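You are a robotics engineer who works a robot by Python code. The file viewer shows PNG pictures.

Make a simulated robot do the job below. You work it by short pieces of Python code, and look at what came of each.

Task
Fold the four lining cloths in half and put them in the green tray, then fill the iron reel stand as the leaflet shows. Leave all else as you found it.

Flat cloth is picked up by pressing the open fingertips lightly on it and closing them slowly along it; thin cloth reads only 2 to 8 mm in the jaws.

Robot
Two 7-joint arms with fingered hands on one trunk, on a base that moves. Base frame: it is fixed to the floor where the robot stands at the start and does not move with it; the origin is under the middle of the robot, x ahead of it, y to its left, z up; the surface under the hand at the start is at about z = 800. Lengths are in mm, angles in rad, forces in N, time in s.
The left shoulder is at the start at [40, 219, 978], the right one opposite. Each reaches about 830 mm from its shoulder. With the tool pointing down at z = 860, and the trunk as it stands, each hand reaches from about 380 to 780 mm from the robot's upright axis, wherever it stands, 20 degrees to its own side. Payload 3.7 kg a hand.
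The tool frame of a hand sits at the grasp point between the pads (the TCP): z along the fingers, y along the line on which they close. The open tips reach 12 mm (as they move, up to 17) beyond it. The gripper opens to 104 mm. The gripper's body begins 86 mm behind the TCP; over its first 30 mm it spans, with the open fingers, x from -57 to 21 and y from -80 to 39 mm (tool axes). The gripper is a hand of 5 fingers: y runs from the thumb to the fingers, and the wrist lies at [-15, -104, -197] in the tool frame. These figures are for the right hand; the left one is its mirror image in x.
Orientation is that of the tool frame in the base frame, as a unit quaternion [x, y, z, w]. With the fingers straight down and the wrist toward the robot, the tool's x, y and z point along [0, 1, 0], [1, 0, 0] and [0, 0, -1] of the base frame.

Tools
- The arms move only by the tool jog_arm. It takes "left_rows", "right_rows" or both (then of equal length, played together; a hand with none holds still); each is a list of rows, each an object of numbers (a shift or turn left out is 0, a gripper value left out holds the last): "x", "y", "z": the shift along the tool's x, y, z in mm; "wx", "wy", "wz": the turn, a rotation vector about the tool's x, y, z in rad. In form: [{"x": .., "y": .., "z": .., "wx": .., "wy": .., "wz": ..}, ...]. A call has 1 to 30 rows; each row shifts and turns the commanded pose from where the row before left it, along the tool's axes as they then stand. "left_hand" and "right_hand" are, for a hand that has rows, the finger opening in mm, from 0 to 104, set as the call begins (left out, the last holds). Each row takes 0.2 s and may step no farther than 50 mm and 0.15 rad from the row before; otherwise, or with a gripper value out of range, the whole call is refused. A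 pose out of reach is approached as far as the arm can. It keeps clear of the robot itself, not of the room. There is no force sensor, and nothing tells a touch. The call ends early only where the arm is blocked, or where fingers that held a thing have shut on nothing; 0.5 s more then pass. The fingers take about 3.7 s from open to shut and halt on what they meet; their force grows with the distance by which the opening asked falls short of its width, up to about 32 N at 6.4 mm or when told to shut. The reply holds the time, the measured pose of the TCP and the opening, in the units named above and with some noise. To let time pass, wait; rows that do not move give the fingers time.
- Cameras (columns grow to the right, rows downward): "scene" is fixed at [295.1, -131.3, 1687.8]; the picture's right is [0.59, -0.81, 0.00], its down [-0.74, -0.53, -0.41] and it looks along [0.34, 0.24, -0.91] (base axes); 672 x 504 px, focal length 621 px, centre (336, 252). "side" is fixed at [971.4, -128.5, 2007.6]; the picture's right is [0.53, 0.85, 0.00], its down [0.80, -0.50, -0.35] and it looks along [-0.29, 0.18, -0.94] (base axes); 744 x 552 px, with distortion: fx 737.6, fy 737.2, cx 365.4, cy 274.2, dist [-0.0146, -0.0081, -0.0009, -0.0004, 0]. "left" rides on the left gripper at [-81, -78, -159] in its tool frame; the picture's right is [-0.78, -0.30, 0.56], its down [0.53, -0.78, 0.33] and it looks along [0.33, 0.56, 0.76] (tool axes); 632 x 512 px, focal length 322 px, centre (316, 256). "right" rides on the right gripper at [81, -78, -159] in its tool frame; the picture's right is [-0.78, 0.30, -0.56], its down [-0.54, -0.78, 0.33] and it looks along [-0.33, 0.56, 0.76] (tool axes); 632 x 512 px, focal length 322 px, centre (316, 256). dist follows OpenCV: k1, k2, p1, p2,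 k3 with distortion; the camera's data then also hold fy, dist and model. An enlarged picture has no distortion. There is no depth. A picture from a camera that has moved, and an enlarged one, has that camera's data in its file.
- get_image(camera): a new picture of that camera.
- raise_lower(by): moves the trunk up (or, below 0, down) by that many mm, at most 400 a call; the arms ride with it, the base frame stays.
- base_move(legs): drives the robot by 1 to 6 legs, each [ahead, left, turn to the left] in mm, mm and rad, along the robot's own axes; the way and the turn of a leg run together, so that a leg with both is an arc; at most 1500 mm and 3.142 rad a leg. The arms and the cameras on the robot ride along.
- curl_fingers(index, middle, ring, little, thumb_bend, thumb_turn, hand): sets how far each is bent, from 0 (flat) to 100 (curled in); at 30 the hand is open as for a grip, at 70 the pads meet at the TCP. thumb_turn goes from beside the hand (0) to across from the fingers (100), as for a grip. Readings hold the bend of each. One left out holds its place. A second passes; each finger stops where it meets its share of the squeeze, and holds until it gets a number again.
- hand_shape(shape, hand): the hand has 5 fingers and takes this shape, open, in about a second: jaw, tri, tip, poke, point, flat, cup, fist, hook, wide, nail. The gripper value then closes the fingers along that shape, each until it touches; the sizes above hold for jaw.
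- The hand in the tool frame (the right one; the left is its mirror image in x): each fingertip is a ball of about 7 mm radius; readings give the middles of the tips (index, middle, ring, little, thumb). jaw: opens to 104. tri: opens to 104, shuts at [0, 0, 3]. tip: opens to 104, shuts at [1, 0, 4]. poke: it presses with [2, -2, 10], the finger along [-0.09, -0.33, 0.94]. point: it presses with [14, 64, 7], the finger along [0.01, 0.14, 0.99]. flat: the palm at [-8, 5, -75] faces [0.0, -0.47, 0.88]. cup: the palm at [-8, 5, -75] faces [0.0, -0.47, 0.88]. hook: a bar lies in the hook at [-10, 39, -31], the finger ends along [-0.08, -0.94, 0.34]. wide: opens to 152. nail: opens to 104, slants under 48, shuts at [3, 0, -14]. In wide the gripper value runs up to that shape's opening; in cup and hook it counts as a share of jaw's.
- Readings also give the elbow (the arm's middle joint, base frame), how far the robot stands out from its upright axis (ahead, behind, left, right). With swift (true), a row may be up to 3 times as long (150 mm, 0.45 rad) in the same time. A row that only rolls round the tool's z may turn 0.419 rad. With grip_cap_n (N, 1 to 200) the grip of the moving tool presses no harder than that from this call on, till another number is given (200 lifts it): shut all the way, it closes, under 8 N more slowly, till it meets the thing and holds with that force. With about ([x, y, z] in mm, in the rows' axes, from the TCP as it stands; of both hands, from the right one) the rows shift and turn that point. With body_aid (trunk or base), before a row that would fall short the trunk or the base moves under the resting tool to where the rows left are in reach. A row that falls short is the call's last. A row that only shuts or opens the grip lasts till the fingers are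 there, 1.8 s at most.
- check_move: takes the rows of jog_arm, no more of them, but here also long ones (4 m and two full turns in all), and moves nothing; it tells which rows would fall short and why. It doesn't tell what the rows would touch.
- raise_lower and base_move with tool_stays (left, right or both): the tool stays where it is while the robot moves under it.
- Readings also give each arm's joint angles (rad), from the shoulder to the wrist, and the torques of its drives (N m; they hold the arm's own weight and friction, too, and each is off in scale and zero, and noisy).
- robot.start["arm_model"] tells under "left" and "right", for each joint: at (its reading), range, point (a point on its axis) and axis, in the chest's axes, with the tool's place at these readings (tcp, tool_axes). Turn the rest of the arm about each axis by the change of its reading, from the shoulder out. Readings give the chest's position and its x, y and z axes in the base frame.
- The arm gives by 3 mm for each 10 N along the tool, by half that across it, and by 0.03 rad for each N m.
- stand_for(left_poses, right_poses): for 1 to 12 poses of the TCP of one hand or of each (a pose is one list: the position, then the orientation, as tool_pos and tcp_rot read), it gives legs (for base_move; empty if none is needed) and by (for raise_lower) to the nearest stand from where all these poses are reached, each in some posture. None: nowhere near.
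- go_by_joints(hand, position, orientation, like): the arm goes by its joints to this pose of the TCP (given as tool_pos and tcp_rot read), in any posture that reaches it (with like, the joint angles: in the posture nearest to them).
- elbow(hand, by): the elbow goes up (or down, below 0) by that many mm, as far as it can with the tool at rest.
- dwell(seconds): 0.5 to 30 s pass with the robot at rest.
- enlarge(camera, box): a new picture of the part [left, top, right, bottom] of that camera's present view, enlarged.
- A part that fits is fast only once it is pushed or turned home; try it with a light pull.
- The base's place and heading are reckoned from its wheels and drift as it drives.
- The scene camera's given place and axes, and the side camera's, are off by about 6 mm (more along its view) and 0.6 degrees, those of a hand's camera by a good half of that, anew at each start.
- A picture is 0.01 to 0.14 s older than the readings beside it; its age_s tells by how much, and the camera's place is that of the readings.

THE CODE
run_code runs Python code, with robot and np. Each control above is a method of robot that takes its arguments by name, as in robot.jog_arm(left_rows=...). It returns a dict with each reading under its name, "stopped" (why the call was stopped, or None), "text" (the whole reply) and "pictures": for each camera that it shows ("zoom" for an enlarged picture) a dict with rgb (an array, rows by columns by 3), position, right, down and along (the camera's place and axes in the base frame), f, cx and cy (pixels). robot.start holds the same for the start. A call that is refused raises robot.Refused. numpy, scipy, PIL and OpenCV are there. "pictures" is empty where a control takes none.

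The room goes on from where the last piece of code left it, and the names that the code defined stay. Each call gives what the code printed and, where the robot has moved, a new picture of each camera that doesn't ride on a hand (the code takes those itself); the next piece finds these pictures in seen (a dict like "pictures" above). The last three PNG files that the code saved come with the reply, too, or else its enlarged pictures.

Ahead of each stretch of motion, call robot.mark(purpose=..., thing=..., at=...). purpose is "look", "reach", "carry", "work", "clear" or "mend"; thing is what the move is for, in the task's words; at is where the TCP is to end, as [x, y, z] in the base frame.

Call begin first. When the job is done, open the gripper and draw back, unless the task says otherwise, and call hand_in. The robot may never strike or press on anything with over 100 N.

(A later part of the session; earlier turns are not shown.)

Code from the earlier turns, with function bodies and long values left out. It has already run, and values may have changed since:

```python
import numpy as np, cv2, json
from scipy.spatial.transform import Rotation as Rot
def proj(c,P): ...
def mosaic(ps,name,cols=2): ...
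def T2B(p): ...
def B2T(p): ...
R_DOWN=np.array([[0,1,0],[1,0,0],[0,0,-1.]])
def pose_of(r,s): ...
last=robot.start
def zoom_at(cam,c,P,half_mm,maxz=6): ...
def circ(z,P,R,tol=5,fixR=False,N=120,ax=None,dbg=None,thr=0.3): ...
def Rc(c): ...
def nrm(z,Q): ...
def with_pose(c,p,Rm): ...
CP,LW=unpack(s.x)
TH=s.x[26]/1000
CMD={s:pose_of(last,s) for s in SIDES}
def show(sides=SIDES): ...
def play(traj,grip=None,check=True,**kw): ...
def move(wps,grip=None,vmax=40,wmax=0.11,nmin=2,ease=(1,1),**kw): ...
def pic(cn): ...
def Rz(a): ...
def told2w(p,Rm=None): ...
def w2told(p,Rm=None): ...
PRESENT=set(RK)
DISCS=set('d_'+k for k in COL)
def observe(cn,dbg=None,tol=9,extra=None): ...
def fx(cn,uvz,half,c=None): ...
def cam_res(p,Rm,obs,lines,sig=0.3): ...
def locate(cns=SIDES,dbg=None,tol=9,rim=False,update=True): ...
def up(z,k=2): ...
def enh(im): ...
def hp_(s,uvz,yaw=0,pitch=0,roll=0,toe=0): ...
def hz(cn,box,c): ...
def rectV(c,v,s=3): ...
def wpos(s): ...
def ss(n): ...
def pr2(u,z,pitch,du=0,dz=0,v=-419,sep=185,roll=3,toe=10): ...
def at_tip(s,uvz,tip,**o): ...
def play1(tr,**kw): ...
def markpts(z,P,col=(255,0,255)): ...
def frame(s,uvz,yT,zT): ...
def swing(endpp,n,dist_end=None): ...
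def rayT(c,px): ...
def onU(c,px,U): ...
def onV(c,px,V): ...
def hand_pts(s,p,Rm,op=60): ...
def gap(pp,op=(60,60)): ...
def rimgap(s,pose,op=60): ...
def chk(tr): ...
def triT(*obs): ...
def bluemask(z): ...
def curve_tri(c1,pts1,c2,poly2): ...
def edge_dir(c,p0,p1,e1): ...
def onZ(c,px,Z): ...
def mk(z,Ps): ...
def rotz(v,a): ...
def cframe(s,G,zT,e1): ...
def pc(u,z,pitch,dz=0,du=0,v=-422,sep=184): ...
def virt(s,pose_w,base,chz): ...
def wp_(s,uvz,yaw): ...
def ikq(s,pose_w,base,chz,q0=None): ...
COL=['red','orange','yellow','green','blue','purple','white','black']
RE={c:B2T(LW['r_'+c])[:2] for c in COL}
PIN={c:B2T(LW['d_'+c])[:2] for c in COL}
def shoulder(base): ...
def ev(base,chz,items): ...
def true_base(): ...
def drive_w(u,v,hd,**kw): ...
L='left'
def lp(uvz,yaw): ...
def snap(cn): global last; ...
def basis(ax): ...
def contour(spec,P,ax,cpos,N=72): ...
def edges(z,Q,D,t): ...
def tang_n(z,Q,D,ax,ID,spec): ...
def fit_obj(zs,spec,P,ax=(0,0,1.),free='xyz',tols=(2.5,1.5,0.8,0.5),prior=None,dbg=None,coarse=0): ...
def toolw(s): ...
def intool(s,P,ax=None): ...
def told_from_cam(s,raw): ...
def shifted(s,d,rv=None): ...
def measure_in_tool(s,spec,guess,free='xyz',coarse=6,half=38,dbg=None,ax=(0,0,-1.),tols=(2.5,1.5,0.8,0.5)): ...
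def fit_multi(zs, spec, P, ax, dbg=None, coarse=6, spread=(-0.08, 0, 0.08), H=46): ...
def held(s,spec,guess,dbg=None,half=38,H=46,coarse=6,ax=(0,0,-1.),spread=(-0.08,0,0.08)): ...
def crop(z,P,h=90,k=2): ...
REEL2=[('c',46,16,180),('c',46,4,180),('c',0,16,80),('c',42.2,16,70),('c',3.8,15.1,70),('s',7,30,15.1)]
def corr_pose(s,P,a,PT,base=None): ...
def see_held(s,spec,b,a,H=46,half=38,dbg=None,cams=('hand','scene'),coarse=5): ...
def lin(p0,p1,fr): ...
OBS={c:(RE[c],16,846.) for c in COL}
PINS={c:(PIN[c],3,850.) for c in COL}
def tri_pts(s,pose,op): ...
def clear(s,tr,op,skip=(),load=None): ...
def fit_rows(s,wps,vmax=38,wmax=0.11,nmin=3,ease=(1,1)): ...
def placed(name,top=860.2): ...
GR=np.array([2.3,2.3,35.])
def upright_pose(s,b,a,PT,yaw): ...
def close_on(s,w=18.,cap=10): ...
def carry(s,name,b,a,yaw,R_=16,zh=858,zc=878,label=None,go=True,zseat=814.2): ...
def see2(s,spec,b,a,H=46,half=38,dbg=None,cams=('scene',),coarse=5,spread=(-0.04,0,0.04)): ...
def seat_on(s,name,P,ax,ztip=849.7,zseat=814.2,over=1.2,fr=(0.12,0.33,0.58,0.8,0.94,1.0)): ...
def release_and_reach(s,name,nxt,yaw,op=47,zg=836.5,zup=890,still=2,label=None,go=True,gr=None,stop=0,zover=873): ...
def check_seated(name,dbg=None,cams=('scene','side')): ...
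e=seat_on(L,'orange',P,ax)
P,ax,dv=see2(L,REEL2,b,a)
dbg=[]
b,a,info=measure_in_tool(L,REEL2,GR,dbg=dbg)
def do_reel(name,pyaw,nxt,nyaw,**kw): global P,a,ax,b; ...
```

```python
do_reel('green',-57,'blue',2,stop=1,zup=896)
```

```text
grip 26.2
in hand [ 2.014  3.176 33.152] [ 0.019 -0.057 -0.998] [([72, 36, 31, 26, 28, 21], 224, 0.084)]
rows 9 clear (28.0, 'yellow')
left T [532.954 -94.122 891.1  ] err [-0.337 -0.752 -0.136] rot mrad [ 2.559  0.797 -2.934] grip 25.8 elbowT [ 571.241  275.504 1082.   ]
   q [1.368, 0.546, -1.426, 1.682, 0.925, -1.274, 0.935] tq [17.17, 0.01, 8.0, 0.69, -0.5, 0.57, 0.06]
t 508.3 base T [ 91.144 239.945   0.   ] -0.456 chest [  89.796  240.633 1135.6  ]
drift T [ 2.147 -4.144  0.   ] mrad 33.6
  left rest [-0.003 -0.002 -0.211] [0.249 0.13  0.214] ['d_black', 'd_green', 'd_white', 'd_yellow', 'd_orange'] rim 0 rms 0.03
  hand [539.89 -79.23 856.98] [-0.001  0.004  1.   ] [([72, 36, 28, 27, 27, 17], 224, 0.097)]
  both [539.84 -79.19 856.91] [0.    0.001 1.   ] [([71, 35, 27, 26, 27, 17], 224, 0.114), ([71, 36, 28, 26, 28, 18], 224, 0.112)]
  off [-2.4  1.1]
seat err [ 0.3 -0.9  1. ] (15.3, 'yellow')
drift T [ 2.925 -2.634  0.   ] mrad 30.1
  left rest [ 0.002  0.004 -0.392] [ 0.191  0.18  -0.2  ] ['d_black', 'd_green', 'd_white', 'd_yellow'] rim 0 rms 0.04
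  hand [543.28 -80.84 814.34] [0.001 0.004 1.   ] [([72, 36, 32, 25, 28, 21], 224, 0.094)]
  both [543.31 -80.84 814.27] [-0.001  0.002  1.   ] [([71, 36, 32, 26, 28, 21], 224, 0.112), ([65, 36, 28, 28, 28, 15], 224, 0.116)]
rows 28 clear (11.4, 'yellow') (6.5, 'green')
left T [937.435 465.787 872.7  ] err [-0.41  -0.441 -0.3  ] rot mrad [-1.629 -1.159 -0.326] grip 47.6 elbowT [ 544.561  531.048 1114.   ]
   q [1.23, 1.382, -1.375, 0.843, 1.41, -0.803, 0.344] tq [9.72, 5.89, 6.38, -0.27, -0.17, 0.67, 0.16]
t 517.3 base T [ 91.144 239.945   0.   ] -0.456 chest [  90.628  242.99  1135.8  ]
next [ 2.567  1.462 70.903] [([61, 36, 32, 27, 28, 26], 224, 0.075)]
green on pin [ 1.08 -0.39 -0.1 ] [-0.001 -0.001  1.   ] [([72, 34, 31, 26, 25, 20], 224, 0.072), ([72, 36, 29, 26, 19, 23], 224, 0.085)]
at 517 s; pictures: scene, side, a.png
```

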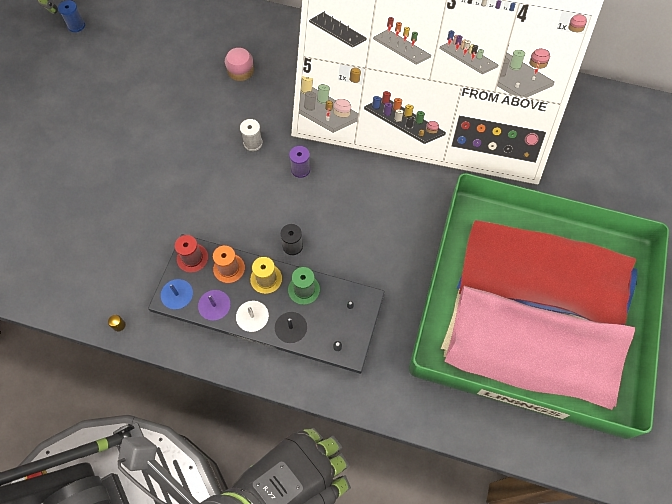

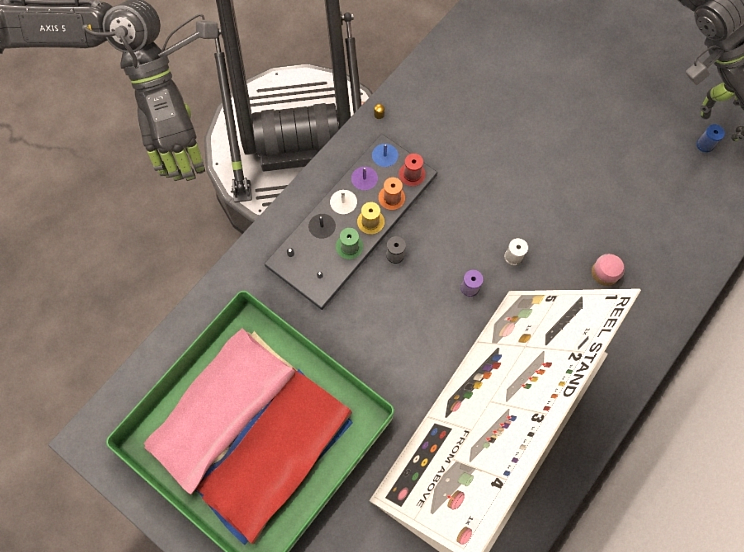

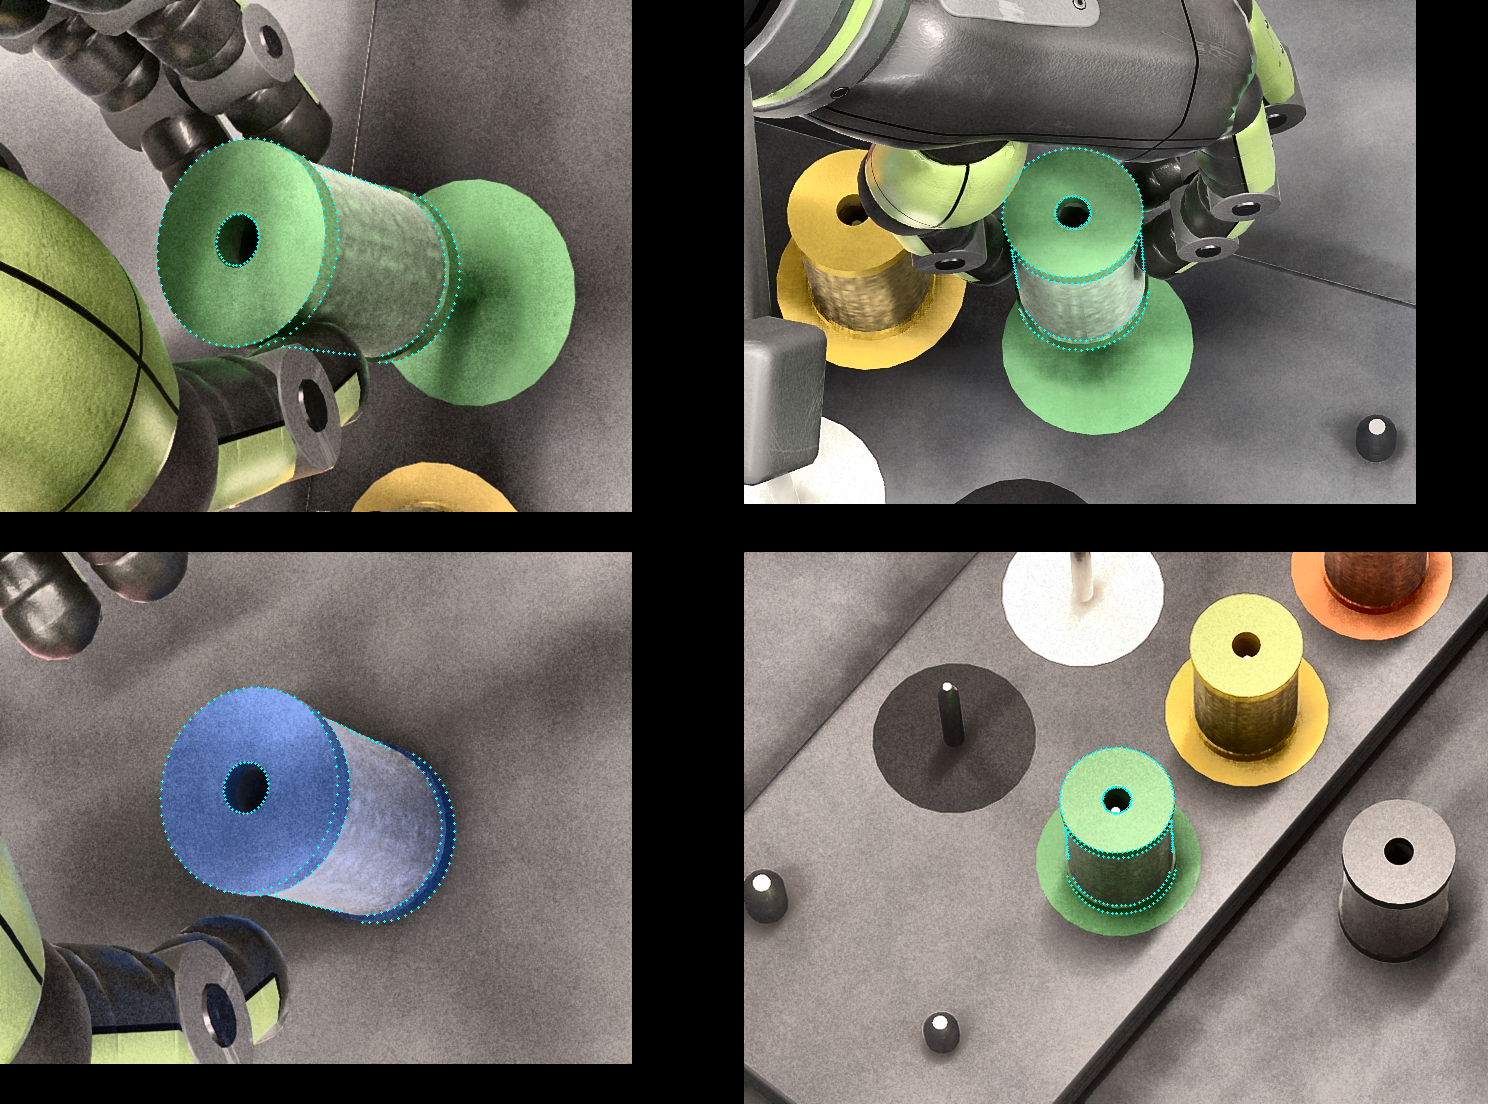

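```python
for yw in (-62,-68,-74,-80):
    tr=carry(L,'blue',np.array([2,2,34.]),np.array([0,-0.03,-1.]),yw,go=False); t=chk({L:tr}); print(yw,t[:150].replace('\n',' '))
    if 'every row' in t: break
yw-=4
robot.mark(purpose='reach',thing='blue reel',at=[float(x) for x in shifted(L,b-GR)[0]])
r=move({L:[shifted(L,b-np.array([2.0,1.8,35]))]},vmax=15,nmin=3)
do_reel('blue',yw,'purple',-42)
```

```text
rows 25 clear (17.1, 'red')
-62 every row is in reach left 
grip 25.5
in hand [ 3.205  1.614 34.352] [-0.017 -0.018 -1.   ] [([71, 36, 31, 27, 28, 21], 224, 0.081)]
rows 26 clear (17.1, 'red')
left T [476.379  86.924 893.1  ] err [-0.935 -0.919  0.676] rot mrad [ 1.32  -1.75   2.085] grip 25.5 elbowT [ 574.285  454.811 1085.8  ]
   q [1.215, 1.112, -1.363, 2.402, 0.885, -1.211, 0.967] tq [10.05, 2.67, 7.04, 0.95, -0.53, 0.5, 0.1]
t 525.5 base T [ 91.144 239.945   0.   ] -0.456 chest [  89.691  241.836 1136.5  ]
drift T [ 3.869 -2.875  0.   ] mrad 30.4
  left rest [ 0.002 -0.001 -0.994] [ 2.211 -0.535  0.024] ['d_black', 'd_green', 'd_purple', 'd_white', 'd_yellow', 'd_orange', 'd_blue'] rim 0 rms 0.11
  hand [479.06  99.47 857.68] [-0.005 -0.     1.   ] [([70, 36, 31, 26, 28, 17], 224, 0.089)]
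  both [479.06  99.28 856.92] [-0.002 -0.005  1.   ] [([69, 35, 28, 22, 20, 18], 224, 0.13), ([52, 36, 25, 18, 28, 20], 224, 0.148)]
  off [-1.1 -0.4]
seat err [-1.3 -0.9  1.8] (18.7, 'red')
drift T [ 3.545 -2.767  0.   ] mrad 29.4
  left rest [-0.001  0.    -1.987] [ 1.965 -2.922 -0.057] ['r_black', 'd_black', 'd_red', 'd_green', 'd_purple', 'd_white', 'd_yellow', 'd_orange', 'd_blue'] rim 0 rms 0.22
  hand [480.4   99.98 814.42] [-0.005 -0.003  1.   ] [([70, 36, 32, 25, 28, 20], 224, 0.089)]
  both [480.44  99.99 814.24] [-0.005 -0.006  1.   ] [([70, 36, 31, 25, 28, 20], 224, 0.107), ([63, 36, 29, 25, 28, 25], 224, 0.112)]
rows 15 clear (12.7, 'pin_purple') (5.0, 'purple')
left T [740.526 -27.289 837.1  ] err [-1.793 -0.903  0.6  ] rot mrad [ 3.427  2.876 -1.555] grip 47.8 elbowT [ 579.837  332.916 1063.   ]
   q [1.255, 0.719, -1.361, 1.251, 0.958, -0.96, 0.682] tq [18.39, 1.57, 7.82, 1.17, -0.39, 0.59, 0.12]
t 531.6 base T [ 91.144 239.945   0.   ] -0.456 chest [  90.501  241.126 1136.6  ]
next [ 4.376  4.111 35.426] [([71, 36, 29, 27, 28, 27], 224, 0.086)]
blue on pin [0.16 0.39 0.  ] [ 0.    -0.004  1.   ] [([72, 36, 32, 28, 27, 25], 224, 0.078), ([72, 36, 32, 27, 25, 27], 224, 0.095)]
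at 532 s; pictures: scene, side, a.png
```

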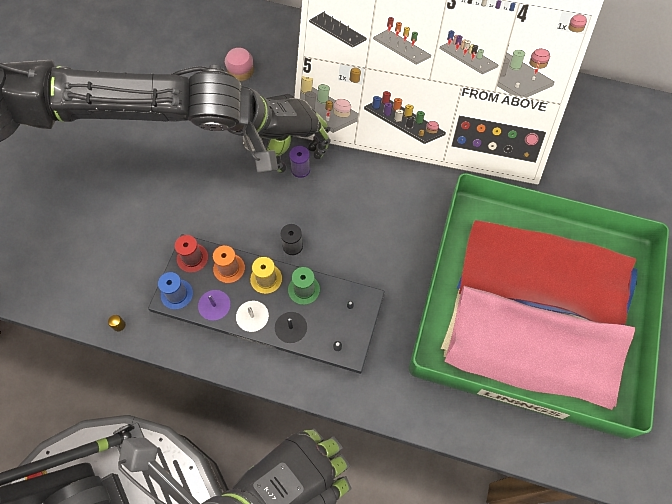

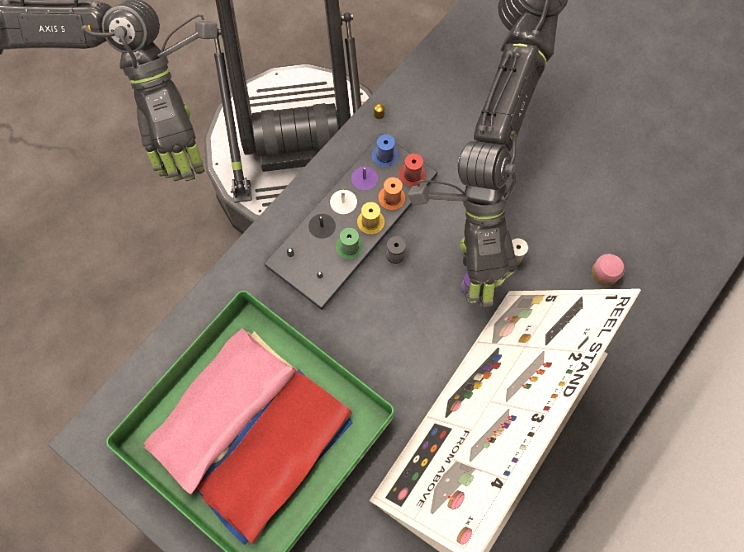

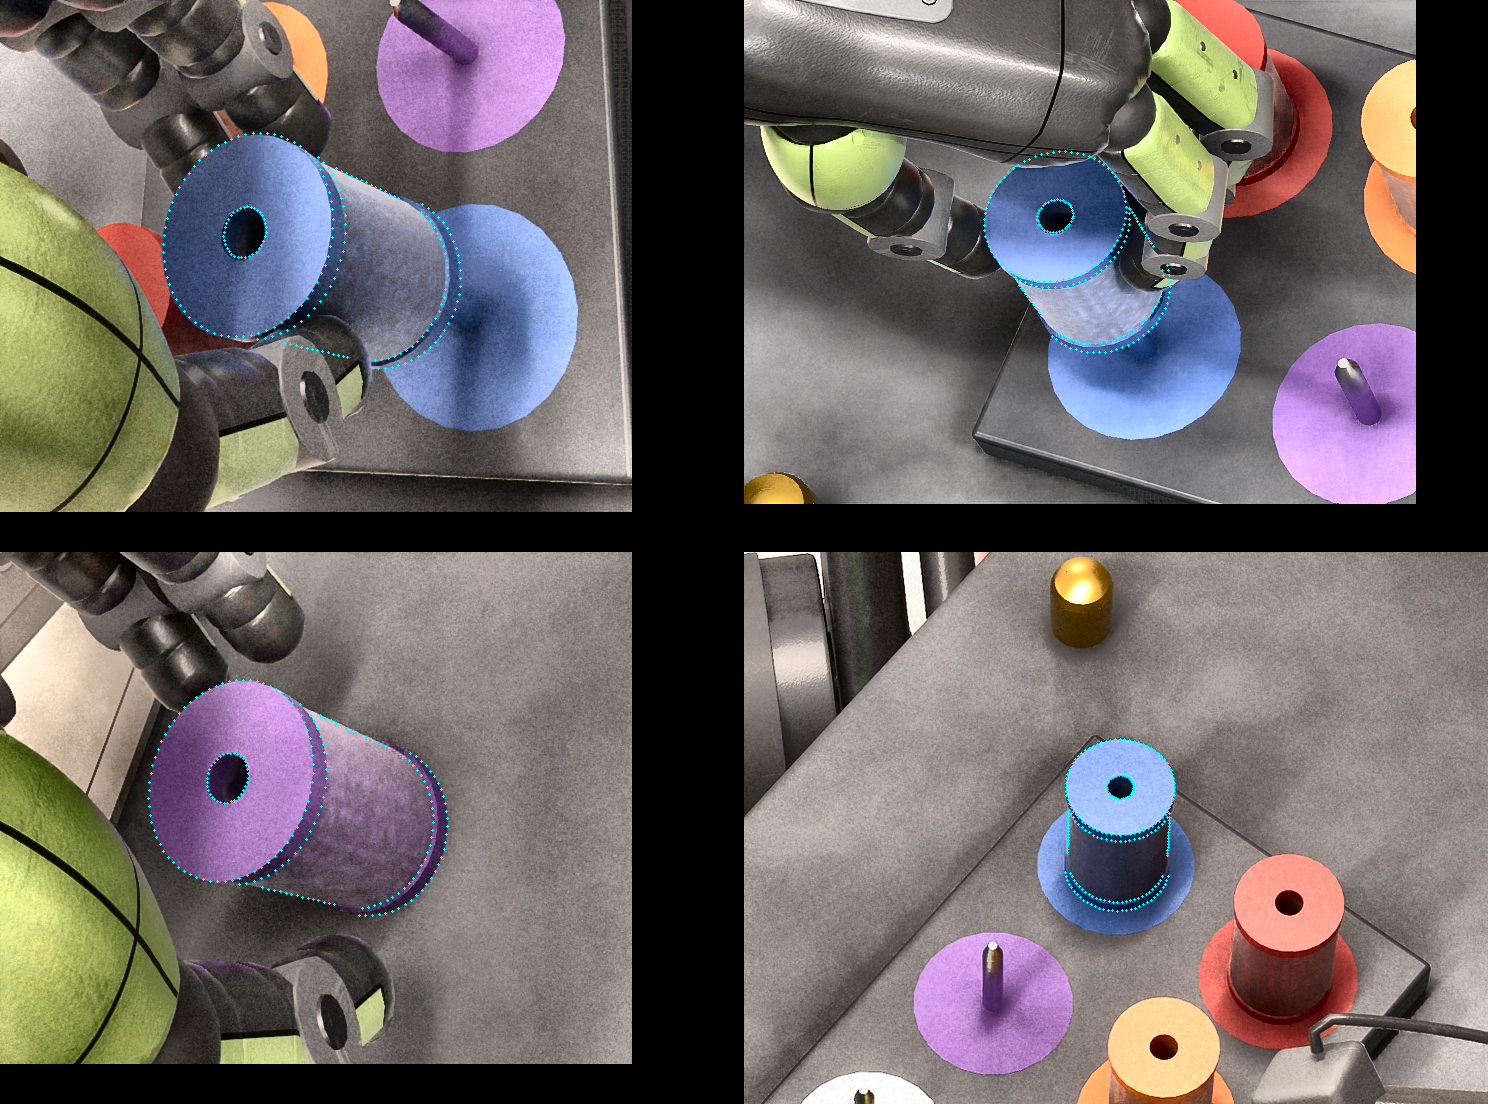

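```python
def check_seated(name,dbg=None,cams=('scene','side')):
    P,ax,info=fit_obj([fx(cn,[*PIN[name],837],40) for cn in cams],REEL2,T2B([*PIN[name],814.2]),free='xyzt',coarse=2,dbg=dbg); print(name,'on pin',(B2T(P)-[*PIN[name],814.2]).round(2),B2T(ax).round(3),[(sum(i[0]),i[2]) for i in info])
    if min(sum(i[0]) for i in info)>110: LW['r_'+name]=P+ax*46; PRESENT.add('r_'+name); DISCS.discard('d_'+name)
for n_ in ('red','orange','yellow','green','blue'): check_seated(n_)
GR=np.array([2.2,2.0,35.])
def close_on(s,w=18.,cap=10,d=None):
    if d is None: d=b-GR
    d=np.array([d[0],d[1],0]); t=shifted(s,d) if 1.2<np.linalg.norm(d)<6 else CMD[s]
    r=play1({s:[t]*2},**{s+'_hand':float(w),'grip_cap_n':cap}); print('grip',r[s+'_grip_width']); return r
do_reel('purple',-58,'white',-33)
```

```text
red on pin [ 0.4   0.61 -0.09] [-0.001 -0.003  1.   ] [(215, 0.087), (215, 0.098)]
orange on pin [ 0.46  0.81 -0.04] [-0.001 -0.003  1.   ] [(223, 0.076), (216, 0.088)]
yellow on pin [-0.16 -0.27 -0.11] [-0.001 -0.002  1.   ] [(211, 0.074), (214, 0.091)]
green on pin [ 1.08 -0.4  -0.1 ] [-0.001 -0.001  1.   ] [(207, 0.069), (210, 0.085)]
blue on pin [ 0.15  0.38 -0.01] [ 0.    -0.003  1.   ] [(221, 0.081), (217, 0.094)]
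grip 26.0
in hand [ 2.327  1.866 34.448] [ 0.012 -0.025 -1.   ] [([72, 36, 32, 27, 28, 15], 224, 0.075)]
rows 13 clear (14.9, 'orange')
left T [473.591  27.039 892.4  ] err [-1.246 -0.849 -0.054] rot mrad [-2.009  3.828 -0.956] grip 25.8 elbowT [ 585.426  372.195 1079.   ]
   q [1.297, 0.85, -1.428, 2.257, 0.819, -1.382, 1.171] tq [12.32, 1.97, 7.15, 1.18, -0.57, 0.42, 0.07]
t 536.2 base T [ 91.144 239.945   0.   ] -0.456 chest [  89.746  241.393 1136.1  ]
drift T [ 3.642 -3.107  0.   ] mrad 29.3
  left rest [ 0.    -0.001 -1.271] [ 0.231 -0.426 -0.004] ['r_green', 'r_red', 'r_blue', 'r_orange', 'd_black', 'd_purple', 'd_white'] rim 0 rms 0.15
  hand [477.53  38.6  856.73] [0.002 0.006 1.   ] [([69, 36, 30, 24, 28, 21], 224, 0.087)]
  both [477.39  38.56 856.61] [0.002 0.002 1.   ] [([67, 36, 30, 26, 27, 21], 224, 0.147), ([70, 36, 28, 26, 27, 25], 224, 0.123)]
  off [-2.8 -1.1]
seat err [-0.6 -1.   1.7] (13.6, 'blue')
drift T [ 3.589 -3.271  0.   ] mrad 29.2
  left rest [-0.    -0.    -1.521] [ 1.815 -0.775 -0.006] ['r_green', 'r_red', 'r_blue', 'd_black', 'd_purple', 'd_white'] rim 0 rms 0.09
  hand [481.29  39.6  814.48] [0.    0.003 1.   ] [([71, 36, 31, 26, 28, 19], 224, 0.079)]
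  both [481.39  39.6  814.26] [-0.  0.  1.] [([70, 36, 31, 26, 28, 18], 224, 0.108), ([63, 36, 29, 26, 26, 23], 224, 0.11)]
rows 15 clear (9.6, 'blue') (5.3, 'white')
left T [771.447  66.041 836.   ] err [-0.45  -0.827 -0.5  ] rot mrad [ 0.    -0.    -5.086] grip 47.1 elbowT [ 580.96   407.917 1072.8  ]
   q [1.225, 0.956, -1.375, 1.419, 0.935, -0.958, 0.806] tq [15.09, 3.04, 7.82, 1.25, -0.5, 0.56, 0.15]
t 542.1 base T [ 91.144 239.945   0.   ] -0.456 chest [  90.378  241.382 1136.1  ]
next [ 2.323  2.822 34.575] [([70, 36, 31, 28, 28, 24], 224, 0.086)]
purple on pin [ 1.11  0.09 -0.04] [ 0.    -0.003  1.   ] [(213, 0.08), (215, 0.091)]
at 542 s; pictures: scene, side, a.png
```

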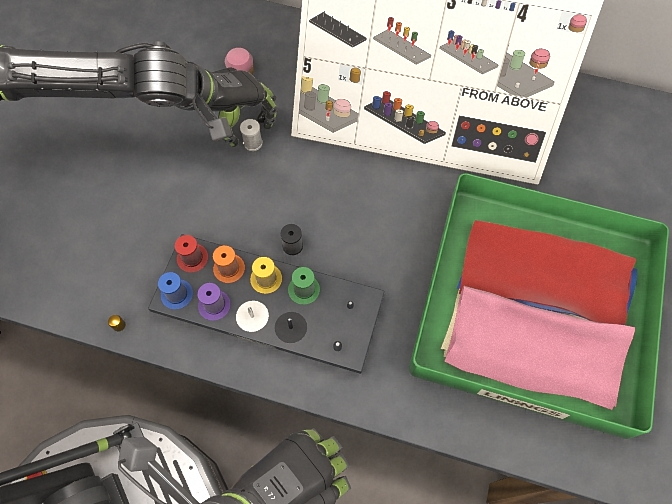

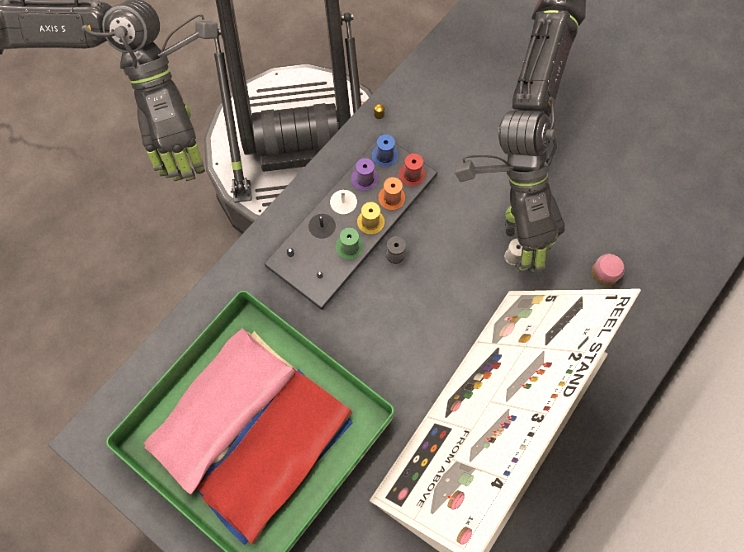

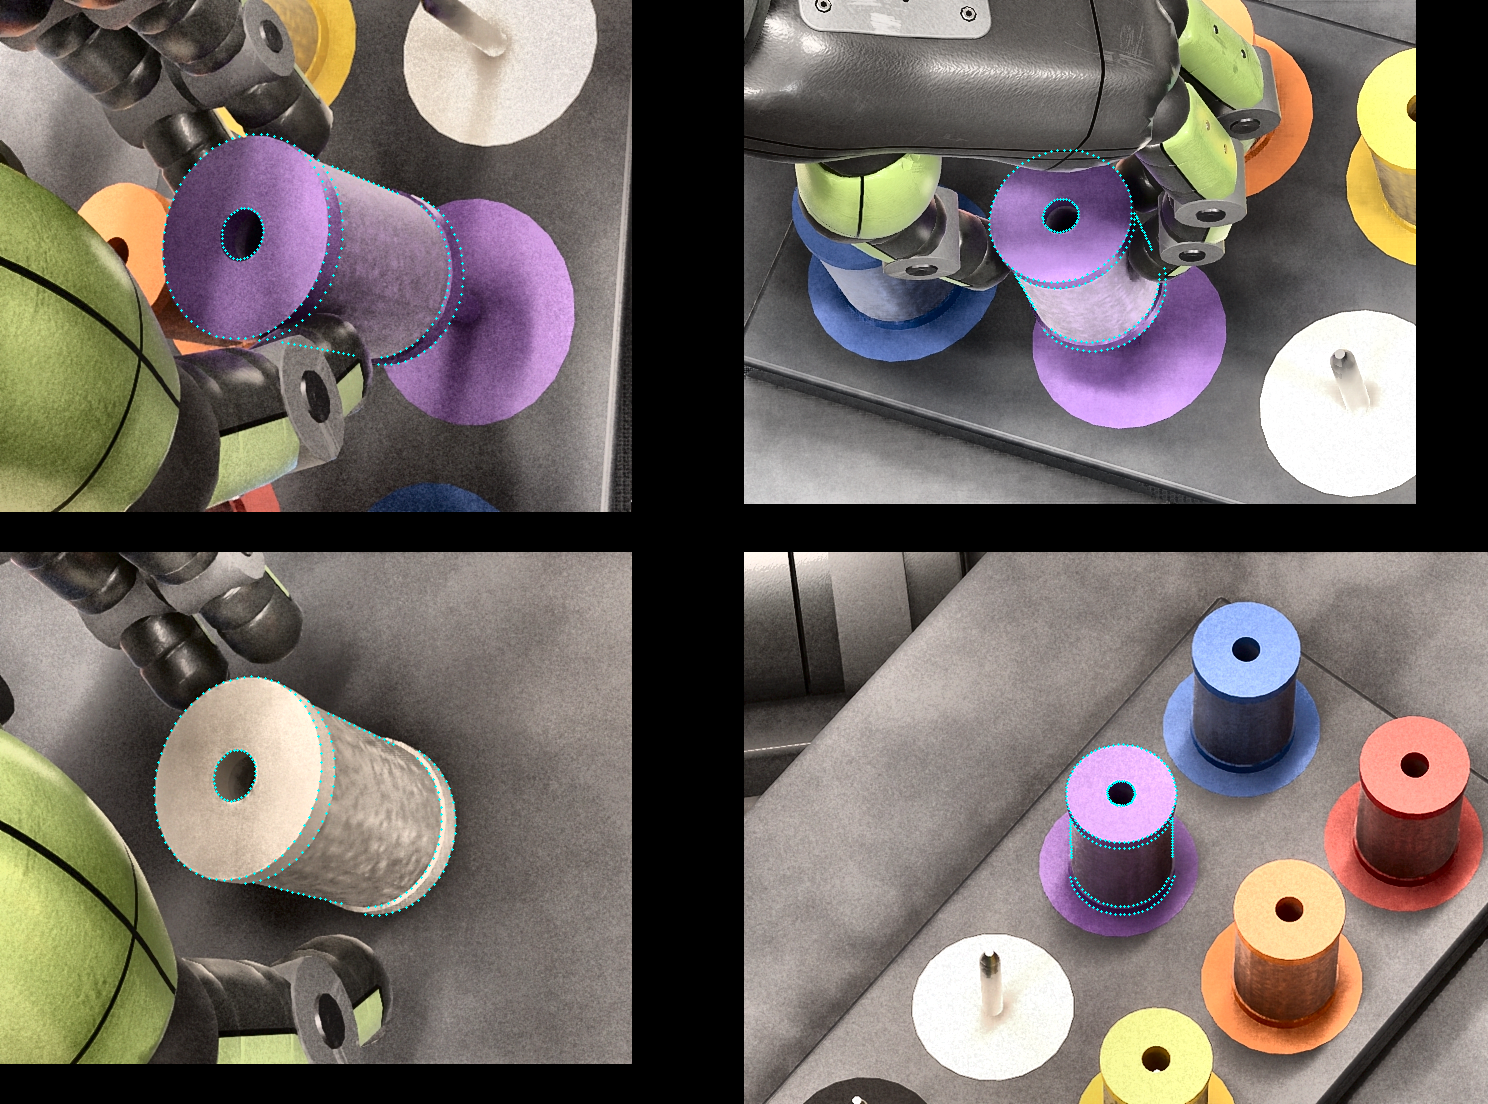

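```python
if '_observe0' not in globals(): _observe0=observe
SHORT={}
for k,zt,R_ in (('cush',826.3,2.0),('thim',830.3,2.5)):
    Q,r_,fr,rms=circ(fx('scene',[*PIN[k],zt],20),T2B([*PIN[k],zt]),R_,tol=1.5); print(k,B2T(Q),r_,fr); SHORT[k]=(Q,r_)
def observe(cn,dbg=None,tol=9,extra=None):
    raw,c,obs=_observe0(cn,dbg,tol)
    for k,(Pp,R_) in SHORT.items():
        z=zoom_at(cn,c,Pp,15)
        if z is None or np.linalg.norm(Pp-c['position'])>420: continue
        z=with_pose(z,c['position'],Rc(c)); Q,r_,fr,rms=circ(z,Pp,R_,tol=min(tol,4.5))
        if fr>0.7 and abs(r_-R_)<0.2: obs.append(('p_'+k,Pp,nrm(z,Q)))
    return raw,c,obs
def seat_on(s,name,P,ax,ztip=849.7,zseat=814.2,over=1.2,fr=(0.12,0.33,0.58,0.8,0.94,1.0)):
    err=pose_of(last,s)[0]-CMD[s][0]; err[2]=0; base=(CMD[s][0]+0.6*err,CMD[s][1])
    ent=corr_pose(s,P,ax,[*PIN[name],ztip+2.5],base); seat=corr_pose(s,P,ax,[*PIN[name],zseat-over],base)
    assert np.linalg.norm(B2T(P)[:2]-PIN[name])<6
    tr=[ent]+lin(ent,seat,fr); cl_=clear(s,tr,30,skip=(name,'pin_'+name)); assert cl_[0]>1,cl_
    r=play({s:tr}); e=pose_of(r,s)[0]-CMD[s][0]; print('seat err',B2T(e).round(1),cl_); return e
do_reel('white',-57,'black',-57)
```

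```text
cush [ 537.081 -154.415  826.3  ] 2.1047500691471615 1.0
thim [ 471.132 -154.413  830.3  ] 2.5906152919541903 1.0
grip 24.2
in hand [ 2.899  2.051 33.7  ] [-0.001 -0.033 -0.999] [([70, 36, 32, 24, 28, 19], 224, 0.072)]
rows 15 clear (15.1, 'yellow')
left T [472.234 -32.397 891.6  ] err [-0.743 -0.725 -0.152] rot mrad [ 0.437 -3.126  2.779] grip 23.9 elbowT [ 579.505  313.945 1075.9  ]
   q [1.328, 0.665, -1.438, 2.059, 0.827, -1.393, 1.175] tq [14.17, 1.07, 7.71, 0.89, -0.63, 0.4, 0.07]
t 547.1 base T [ 91.144 239.945   0.   ] -0.456 chest [  89.768  240.855 1135.4  ]
drift T [ 2.889 -3.454  0.   ] mrad 30.1
  left rest [-0.002 -0.    -0.709] [ 0.928 -0.512  0.05 ] ['r_red', 'r_purple', 'd_black', 'd_white', 'p_cush', 'p_thim'] rim 0 rms 0.07
  hand [477.9  -19.25 856.9 ] [ 0.013 -0.011  1.   ] [([71, 36, 30, 25, 24, 15], 224, 0.083)]
  both [477.99 -19.25 856.62] [ 0.014 -0.014  1.   ] [([70, 36, 30, 25, 25, 16], 224, 0.118), ([59, 36, 25, 26, 27, 18], 224, 0.122)]
  off [-2.2  1.1]
seat err [-1.3 -1.   1.3] (16.1, 'purple')
drift T [ 3.44  -3.199  0.   ] mrad 29.5
  left rest [ 0.001  0.001 -1.067] [ 1.109 -0.507 -0.033] ['r_purple', 'r_orange', 'd_black', 'd_white', 'p_cush', 'p_thim'] rim 0 rms 0.07
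  hand [479.72 -20.81 814.85] [0.006 0.002 1.   ] [([71, 36, 27, 25, 27, 21], 224, 0.077)]
  both [479.95 -20.88 814.42] [ 0.007 -0.     1.   ] [([70, 36, 28, 24, 27, 22], 224, 0.102), ([59, 36, 21, 27, 26, 19], 224, 0.111)]
rows 12 clear (12.0, 'purple') (5.3, 'black')
left T [602.834 -53.565 836.3  ] err [-1.084 -0.468 -0.2  ] rot mrad [1.783 2.197 1.334] grip 47.6 elbowT [ 579.892  336.078 1061.   ]
   q [1.257, 0.728, -1.45, 1.646, 0.871, -1.019, 0.829] tq [15.62, 1.32, 7.76, 1.48, -0.5, 0.54, 0.12]
t 552.4 base T [ 91.144 239.945   0.   ] -0.456 chest [  90.212  240.91  1135.7  ]
next [ 4.081  3.896 35.472] [([68, 35, 30, 27, 25, 27], 224, 0.094)]
white on pin [-0.18 -0.35 -0.03] [ 0.    -0.001  1.   ] [(206, 0.086), (211, 0.091)]
at 552 s; pictures: scene, side, a.png
```

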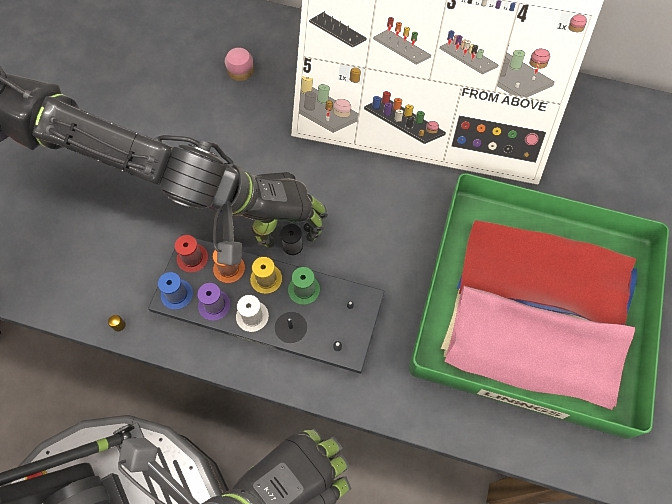

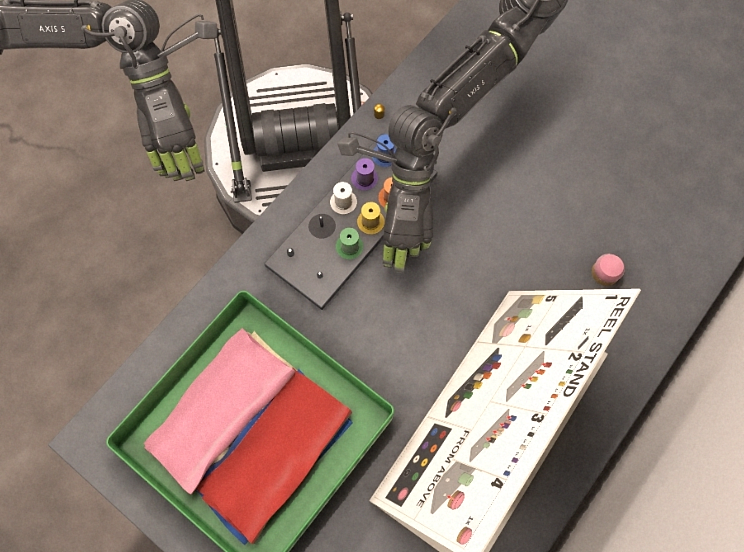

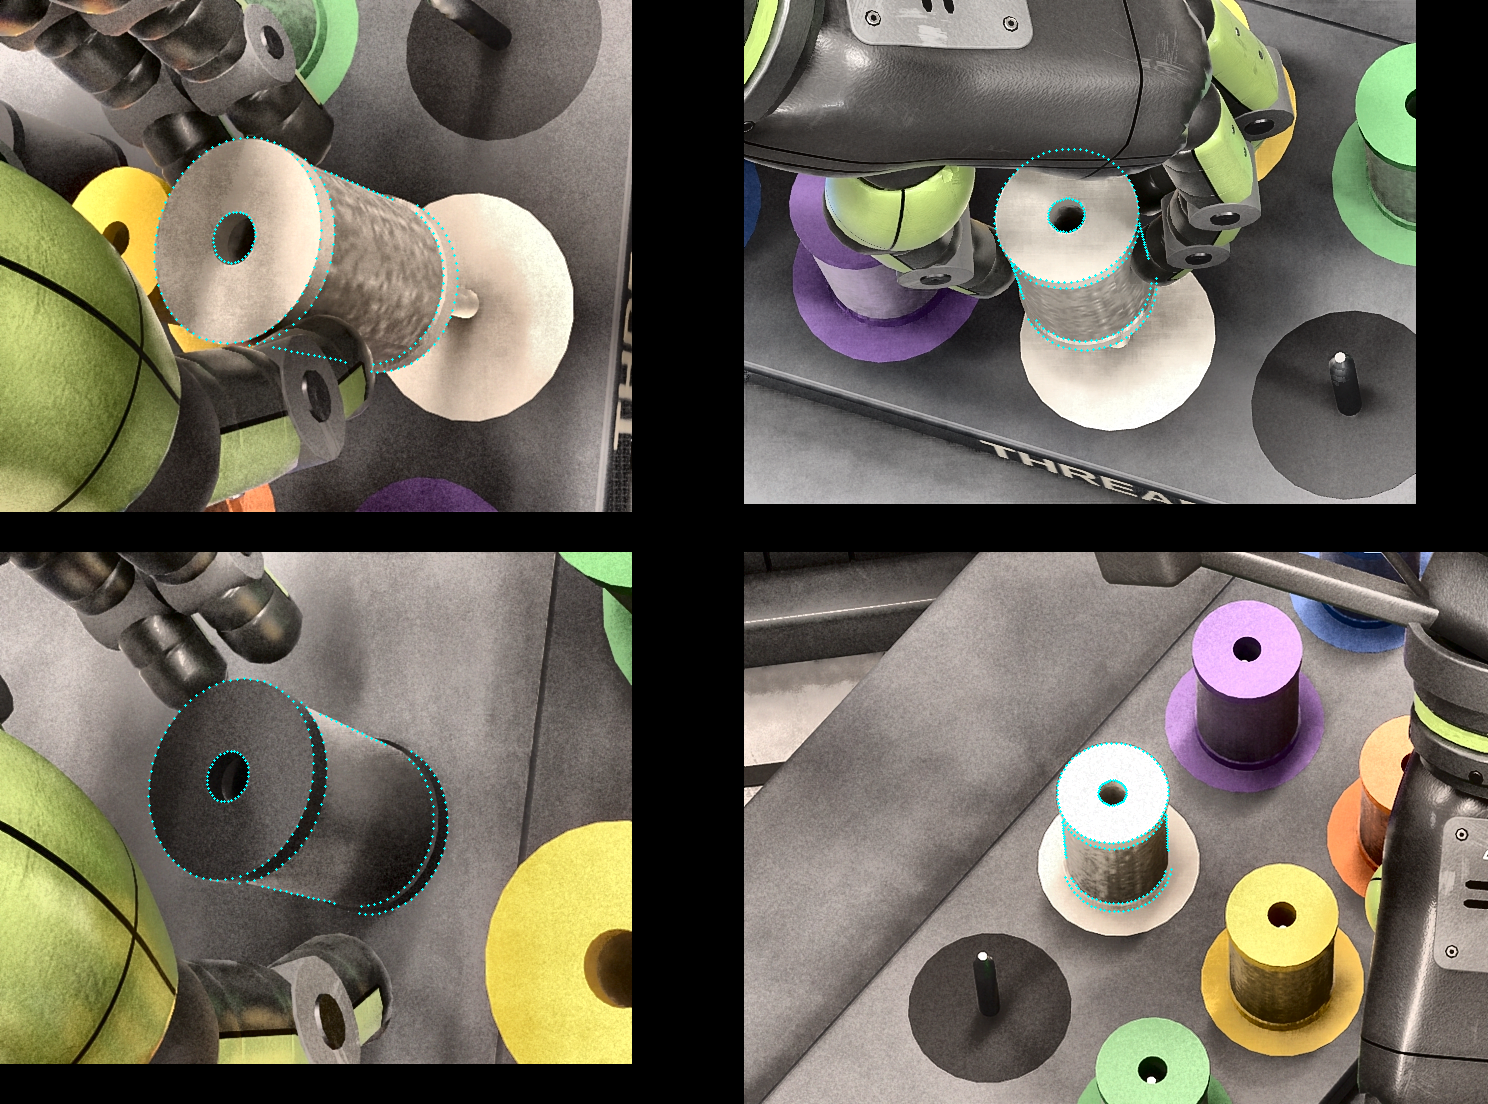

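```python
zcu=[fx('scene',[918.5,162,820],35),fx('side',[918.5,162,820],35)]; zth=[fx('scene',[415,168,812],22),fx('side',[415,168,812],22)]
def two_circ(zs,P,R_,tol=3):
    o=[]
    for z in zs:
        best=None
        for r0 in R_:
            Q,r_,fr,rms=circ(z,T2B(P),r0,tol=tol)
            if best is None or fr>best[2]: best=(Q,r_,fr)
        o.append((z,proj(z,best[0]))); print('   ',B2T(best[0]).round(1),round(best[1],2),round(best[2],2))
    return triT(*o)
print('cush top',two_circ(zcu,[918.5,162,838],(17,17.5,18,18.5,19,19.5,20),4))
for z in zcu:
    for r0 in (22,23,24): Q,r_,fr,rms=circ(z,T2B([918.5,162,800]),r0,tol=3); print(' base',B2T(Q).round(1),round(r_,2),round(fr,2))
print('thim top',two_circ(zth,[415,168,826],(7,7.5,8,8.5,9),3))
for z in zth:
    for r0 in (9,10,11): Q,r_,fr,rms=circ(z,T2B([415,168,800]),r0,tol=3); print(' base',B2T(Q).round(1),round(r_,2),round(fr,2))
def big(z,P,h=130,k=2.4):
    u,v=proj(z,T2B(P)).round().astype(int); u0,v0=max(0,u-h),max(0,v-h); return cv2.resize(enh(np.asarray(z['rgb']))[v0:v0+2*h,u0:u0+2*h],None,fx=k,fy=k,interpolation=cv2.INTER_CUBIC)
mosaic([big(z,[918.5,162,820]) for z in zcu]+[big(z,[415,168,812],80,3.9) for z in zth],'a.png')
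```

```text
[916.7 161.1 838. ] 19.88 0.97
    [918.2 160.9 838. ] 19.93 0.98
cush top (array([918.2, 161.9, 836. ]), [0.0, 0.0])
 base [916.8 160.8 800. ] 22.42 0.34
 base [918.2 161.9 800. ] 24.0 0.58
 base [918.2 161.9 800. ] 24.01 0.55
 base [917.9 160.5 800. ] 22.84 0.43
 base [918.2 162.  800. ] 24.11 0.57
 base [918.2 162.  800. ] 24.09 0.55
    [412.8 166.2 826. ] 8.47 0.94
    [414.8 166.1 826. ] 8.5 0.86
thim top (array([413.5, 167.8, 822.6]), [0.0, 0.0])
 base [413.5 167.8 800. ] 9.68 0.78
 base [413.5 167.7 800. ] 9.68 0.68
 base [414.3 168.5 800. ] 10.64 0.48
 base [413.5 167.8 800. ] 9.65 0.76
 base [413.3 168.  800. ] 9.91 0.57
 base [412.8 170.  800. ] 11.73 0.56
at 552 s; pictures: a.png
```

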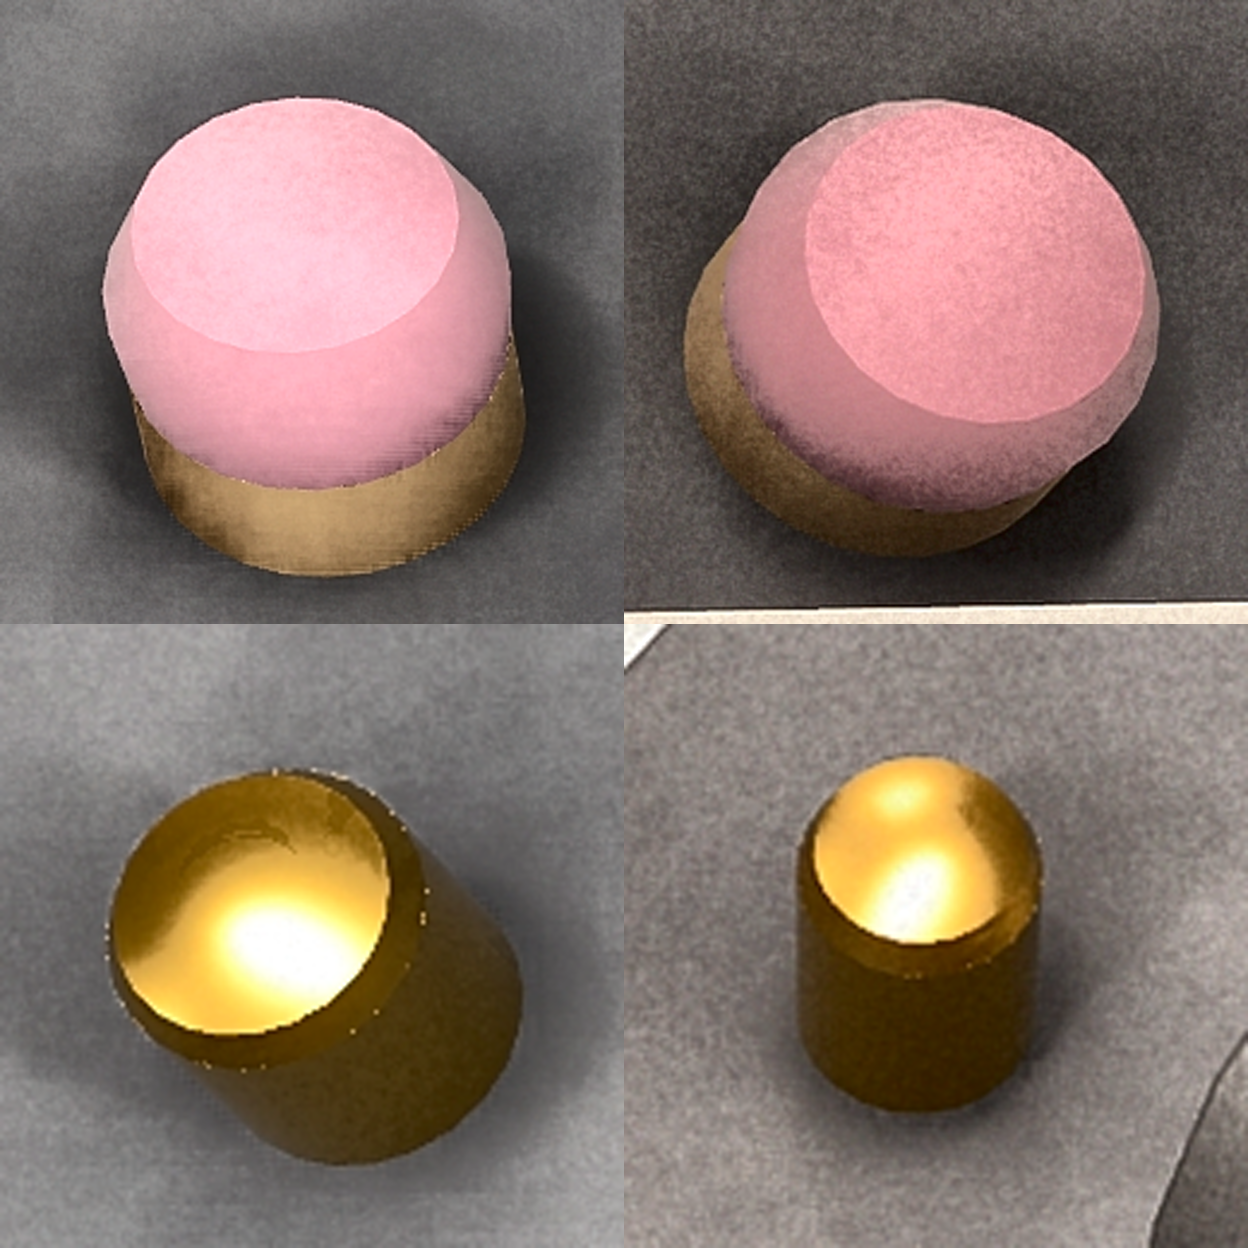

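```python
RE['cush']=np.array([918.2,161.9]); RE['thim']=np.array([413.5,167.8]); OBS['cush']=(RE['cush'],25,836.); OBS['thim']=(RE['thim'],10,823.)
res=[]
for hj in (12,13,14,14.5,15,16,17):
    sp=[('c',36,20,180),('c',0,24,80),('c',hj,24,70)]; Pp,_,ii=fit_obj(zcu,sp,T2B([*RE['cush'],800]),free='xy',tols=(0.5,0.4)); res.append((sum(i[0][2] for i in ii),hj))
print(res); CUSH=[('c',36,20,180),('c',0,24,80),('c',max(res)[1],24,70)]
THIM=[('c',22.6,8.5,180),('c',0,9.7,80),('s',3,18,9.7)]
print(fit_obj(zth,THIM,T2B([*RE['thim'],800]),free='xyzt',tols=(0.5,0.4)))
do_reel('black',-58,None,None)
release_and_reach(L,'black','cush',-20,op=47,zg=818,stop=1,zup=894,zover=866,label='pincushion'); show((L,))
dbg=[]; check_seated('black',dbg)
b,a,info=measure_in_tool(L,CUSH,[2.2,2,65],dbg=dbg,half=42); print(b,info); mosaic(dbg,'b.png')
```

```text
[(5, 12), (5, 13), (26, 14), (45, 14.5), (56, 15), (56, 16), (56, 17)]
(array([334.12 , 295.802, 800.049]), array([-0.002,  0.   ,  1.   ]), [([72, 32, 26], 132, 0.098), ([71, 32, 28], 132, 0.109)])
grip 26.5
in hand [ 2.431  2.25  35.028] [ 0.01  -0.041 -0.999] [([69, 35, 30, 28, 24, 20], 224, 0.09)]
rows 8 clear (16.7, 'green')
left T [470.573 -92.998 892.9  ] err [-0.902 -1.125 -0.166] rot mrad [ 0.229  1.662 -3.537] grip 26.2 elbowT [ 565.95  260.51 1079.  ]
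   q [1.36, 0.494, -1.445, 1.827, 0.859, -1.356, 1.101] tq [15.85, 0.83, 8.23, 1.1, -0.56, 0.42, 0.04]
t 556.0 base T [ 91.144 239.945   0.   ] -0.456 chest [  89.635  240.477 1136.4  ]
drift T [ 2.41  -3.126  0.   ] mrad 29.8
  left rest [-0.003  0.    -0.621] [ 1.544 -0.391  0.014] ['r_yellow', 'r_green', 'r_white', 'r_orange', 'd_black', 'p_cush', 'p_thim'] rim 0 rms 0.12
  hand [476.76 -80.68 857.82] [ 0.008 -0.017  1.   ] [([70, 36, 26, 25, 28, 19], 224, 0.084)]
  both [476.57 -80.62 858.07] [ 0.007 -0.021  1.   ] [([70, 36, 27, 25, 28, 20], 224, 0.109), ([56, 33, 17, 27, 28, 20], 224, 0.113)]
  off [-3.6 -0.3]
seat err [-0.5 -0.8  0.7] (14.0, 'white')
drift T [ 3.045 -2.679  0.   ] mrad 28.8
  left rest [ 0.002  0.001 -0.62 ] [ 0.828 -0.33  -0.055] ['r_yellow', 'r_white', 'd_black', 'p_thim'] rim 0 rms 0.07
  hand [480.64 -80.86 814.19] [0.001 0.005 1.   ] [([68, 36, 31, 27, 27, 20], 224, 0.094)]
  both [480.6  -80.8  814.21] [0.001 0.002 1.   ] [([69, 34, 30, 27, 27, 20], 224, 0.103), ([58, 29, 32, 27, 27, 18], 224, 0.131)]
rows 21 clear (9.6, 'white') (6.5, 'black')
left T [916.104 136.094 865.5  ] err [-0.738 -0.775 -0.5  ] rot mrad [-0.828  1.82  -3.832] grip 48.1 elbowT [ 586.087  362.948 1085.2  ]
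   q [1.328, 0.822, -1.297, 0.744, 1.152, -0.904, 0.405] tq [16.91, 3.32, 5.49, 1.28, -0.29, 0.62, 0.14]
t 563.7 base T [ 91.144 239.945   0.   ] -0.456 chest [  90.95   241.498 1134.8  ]
black on pin [ 0.24 -0.51 -0.22] [0.004 0.002 1.   ] [(181, 0.101), (193, 0.115)]
[ 2.007  3.583 63.967] [([68, 32, 13], 132, 0.087)]
at 564 s; pictures: scene, side, a.png, b.png
```

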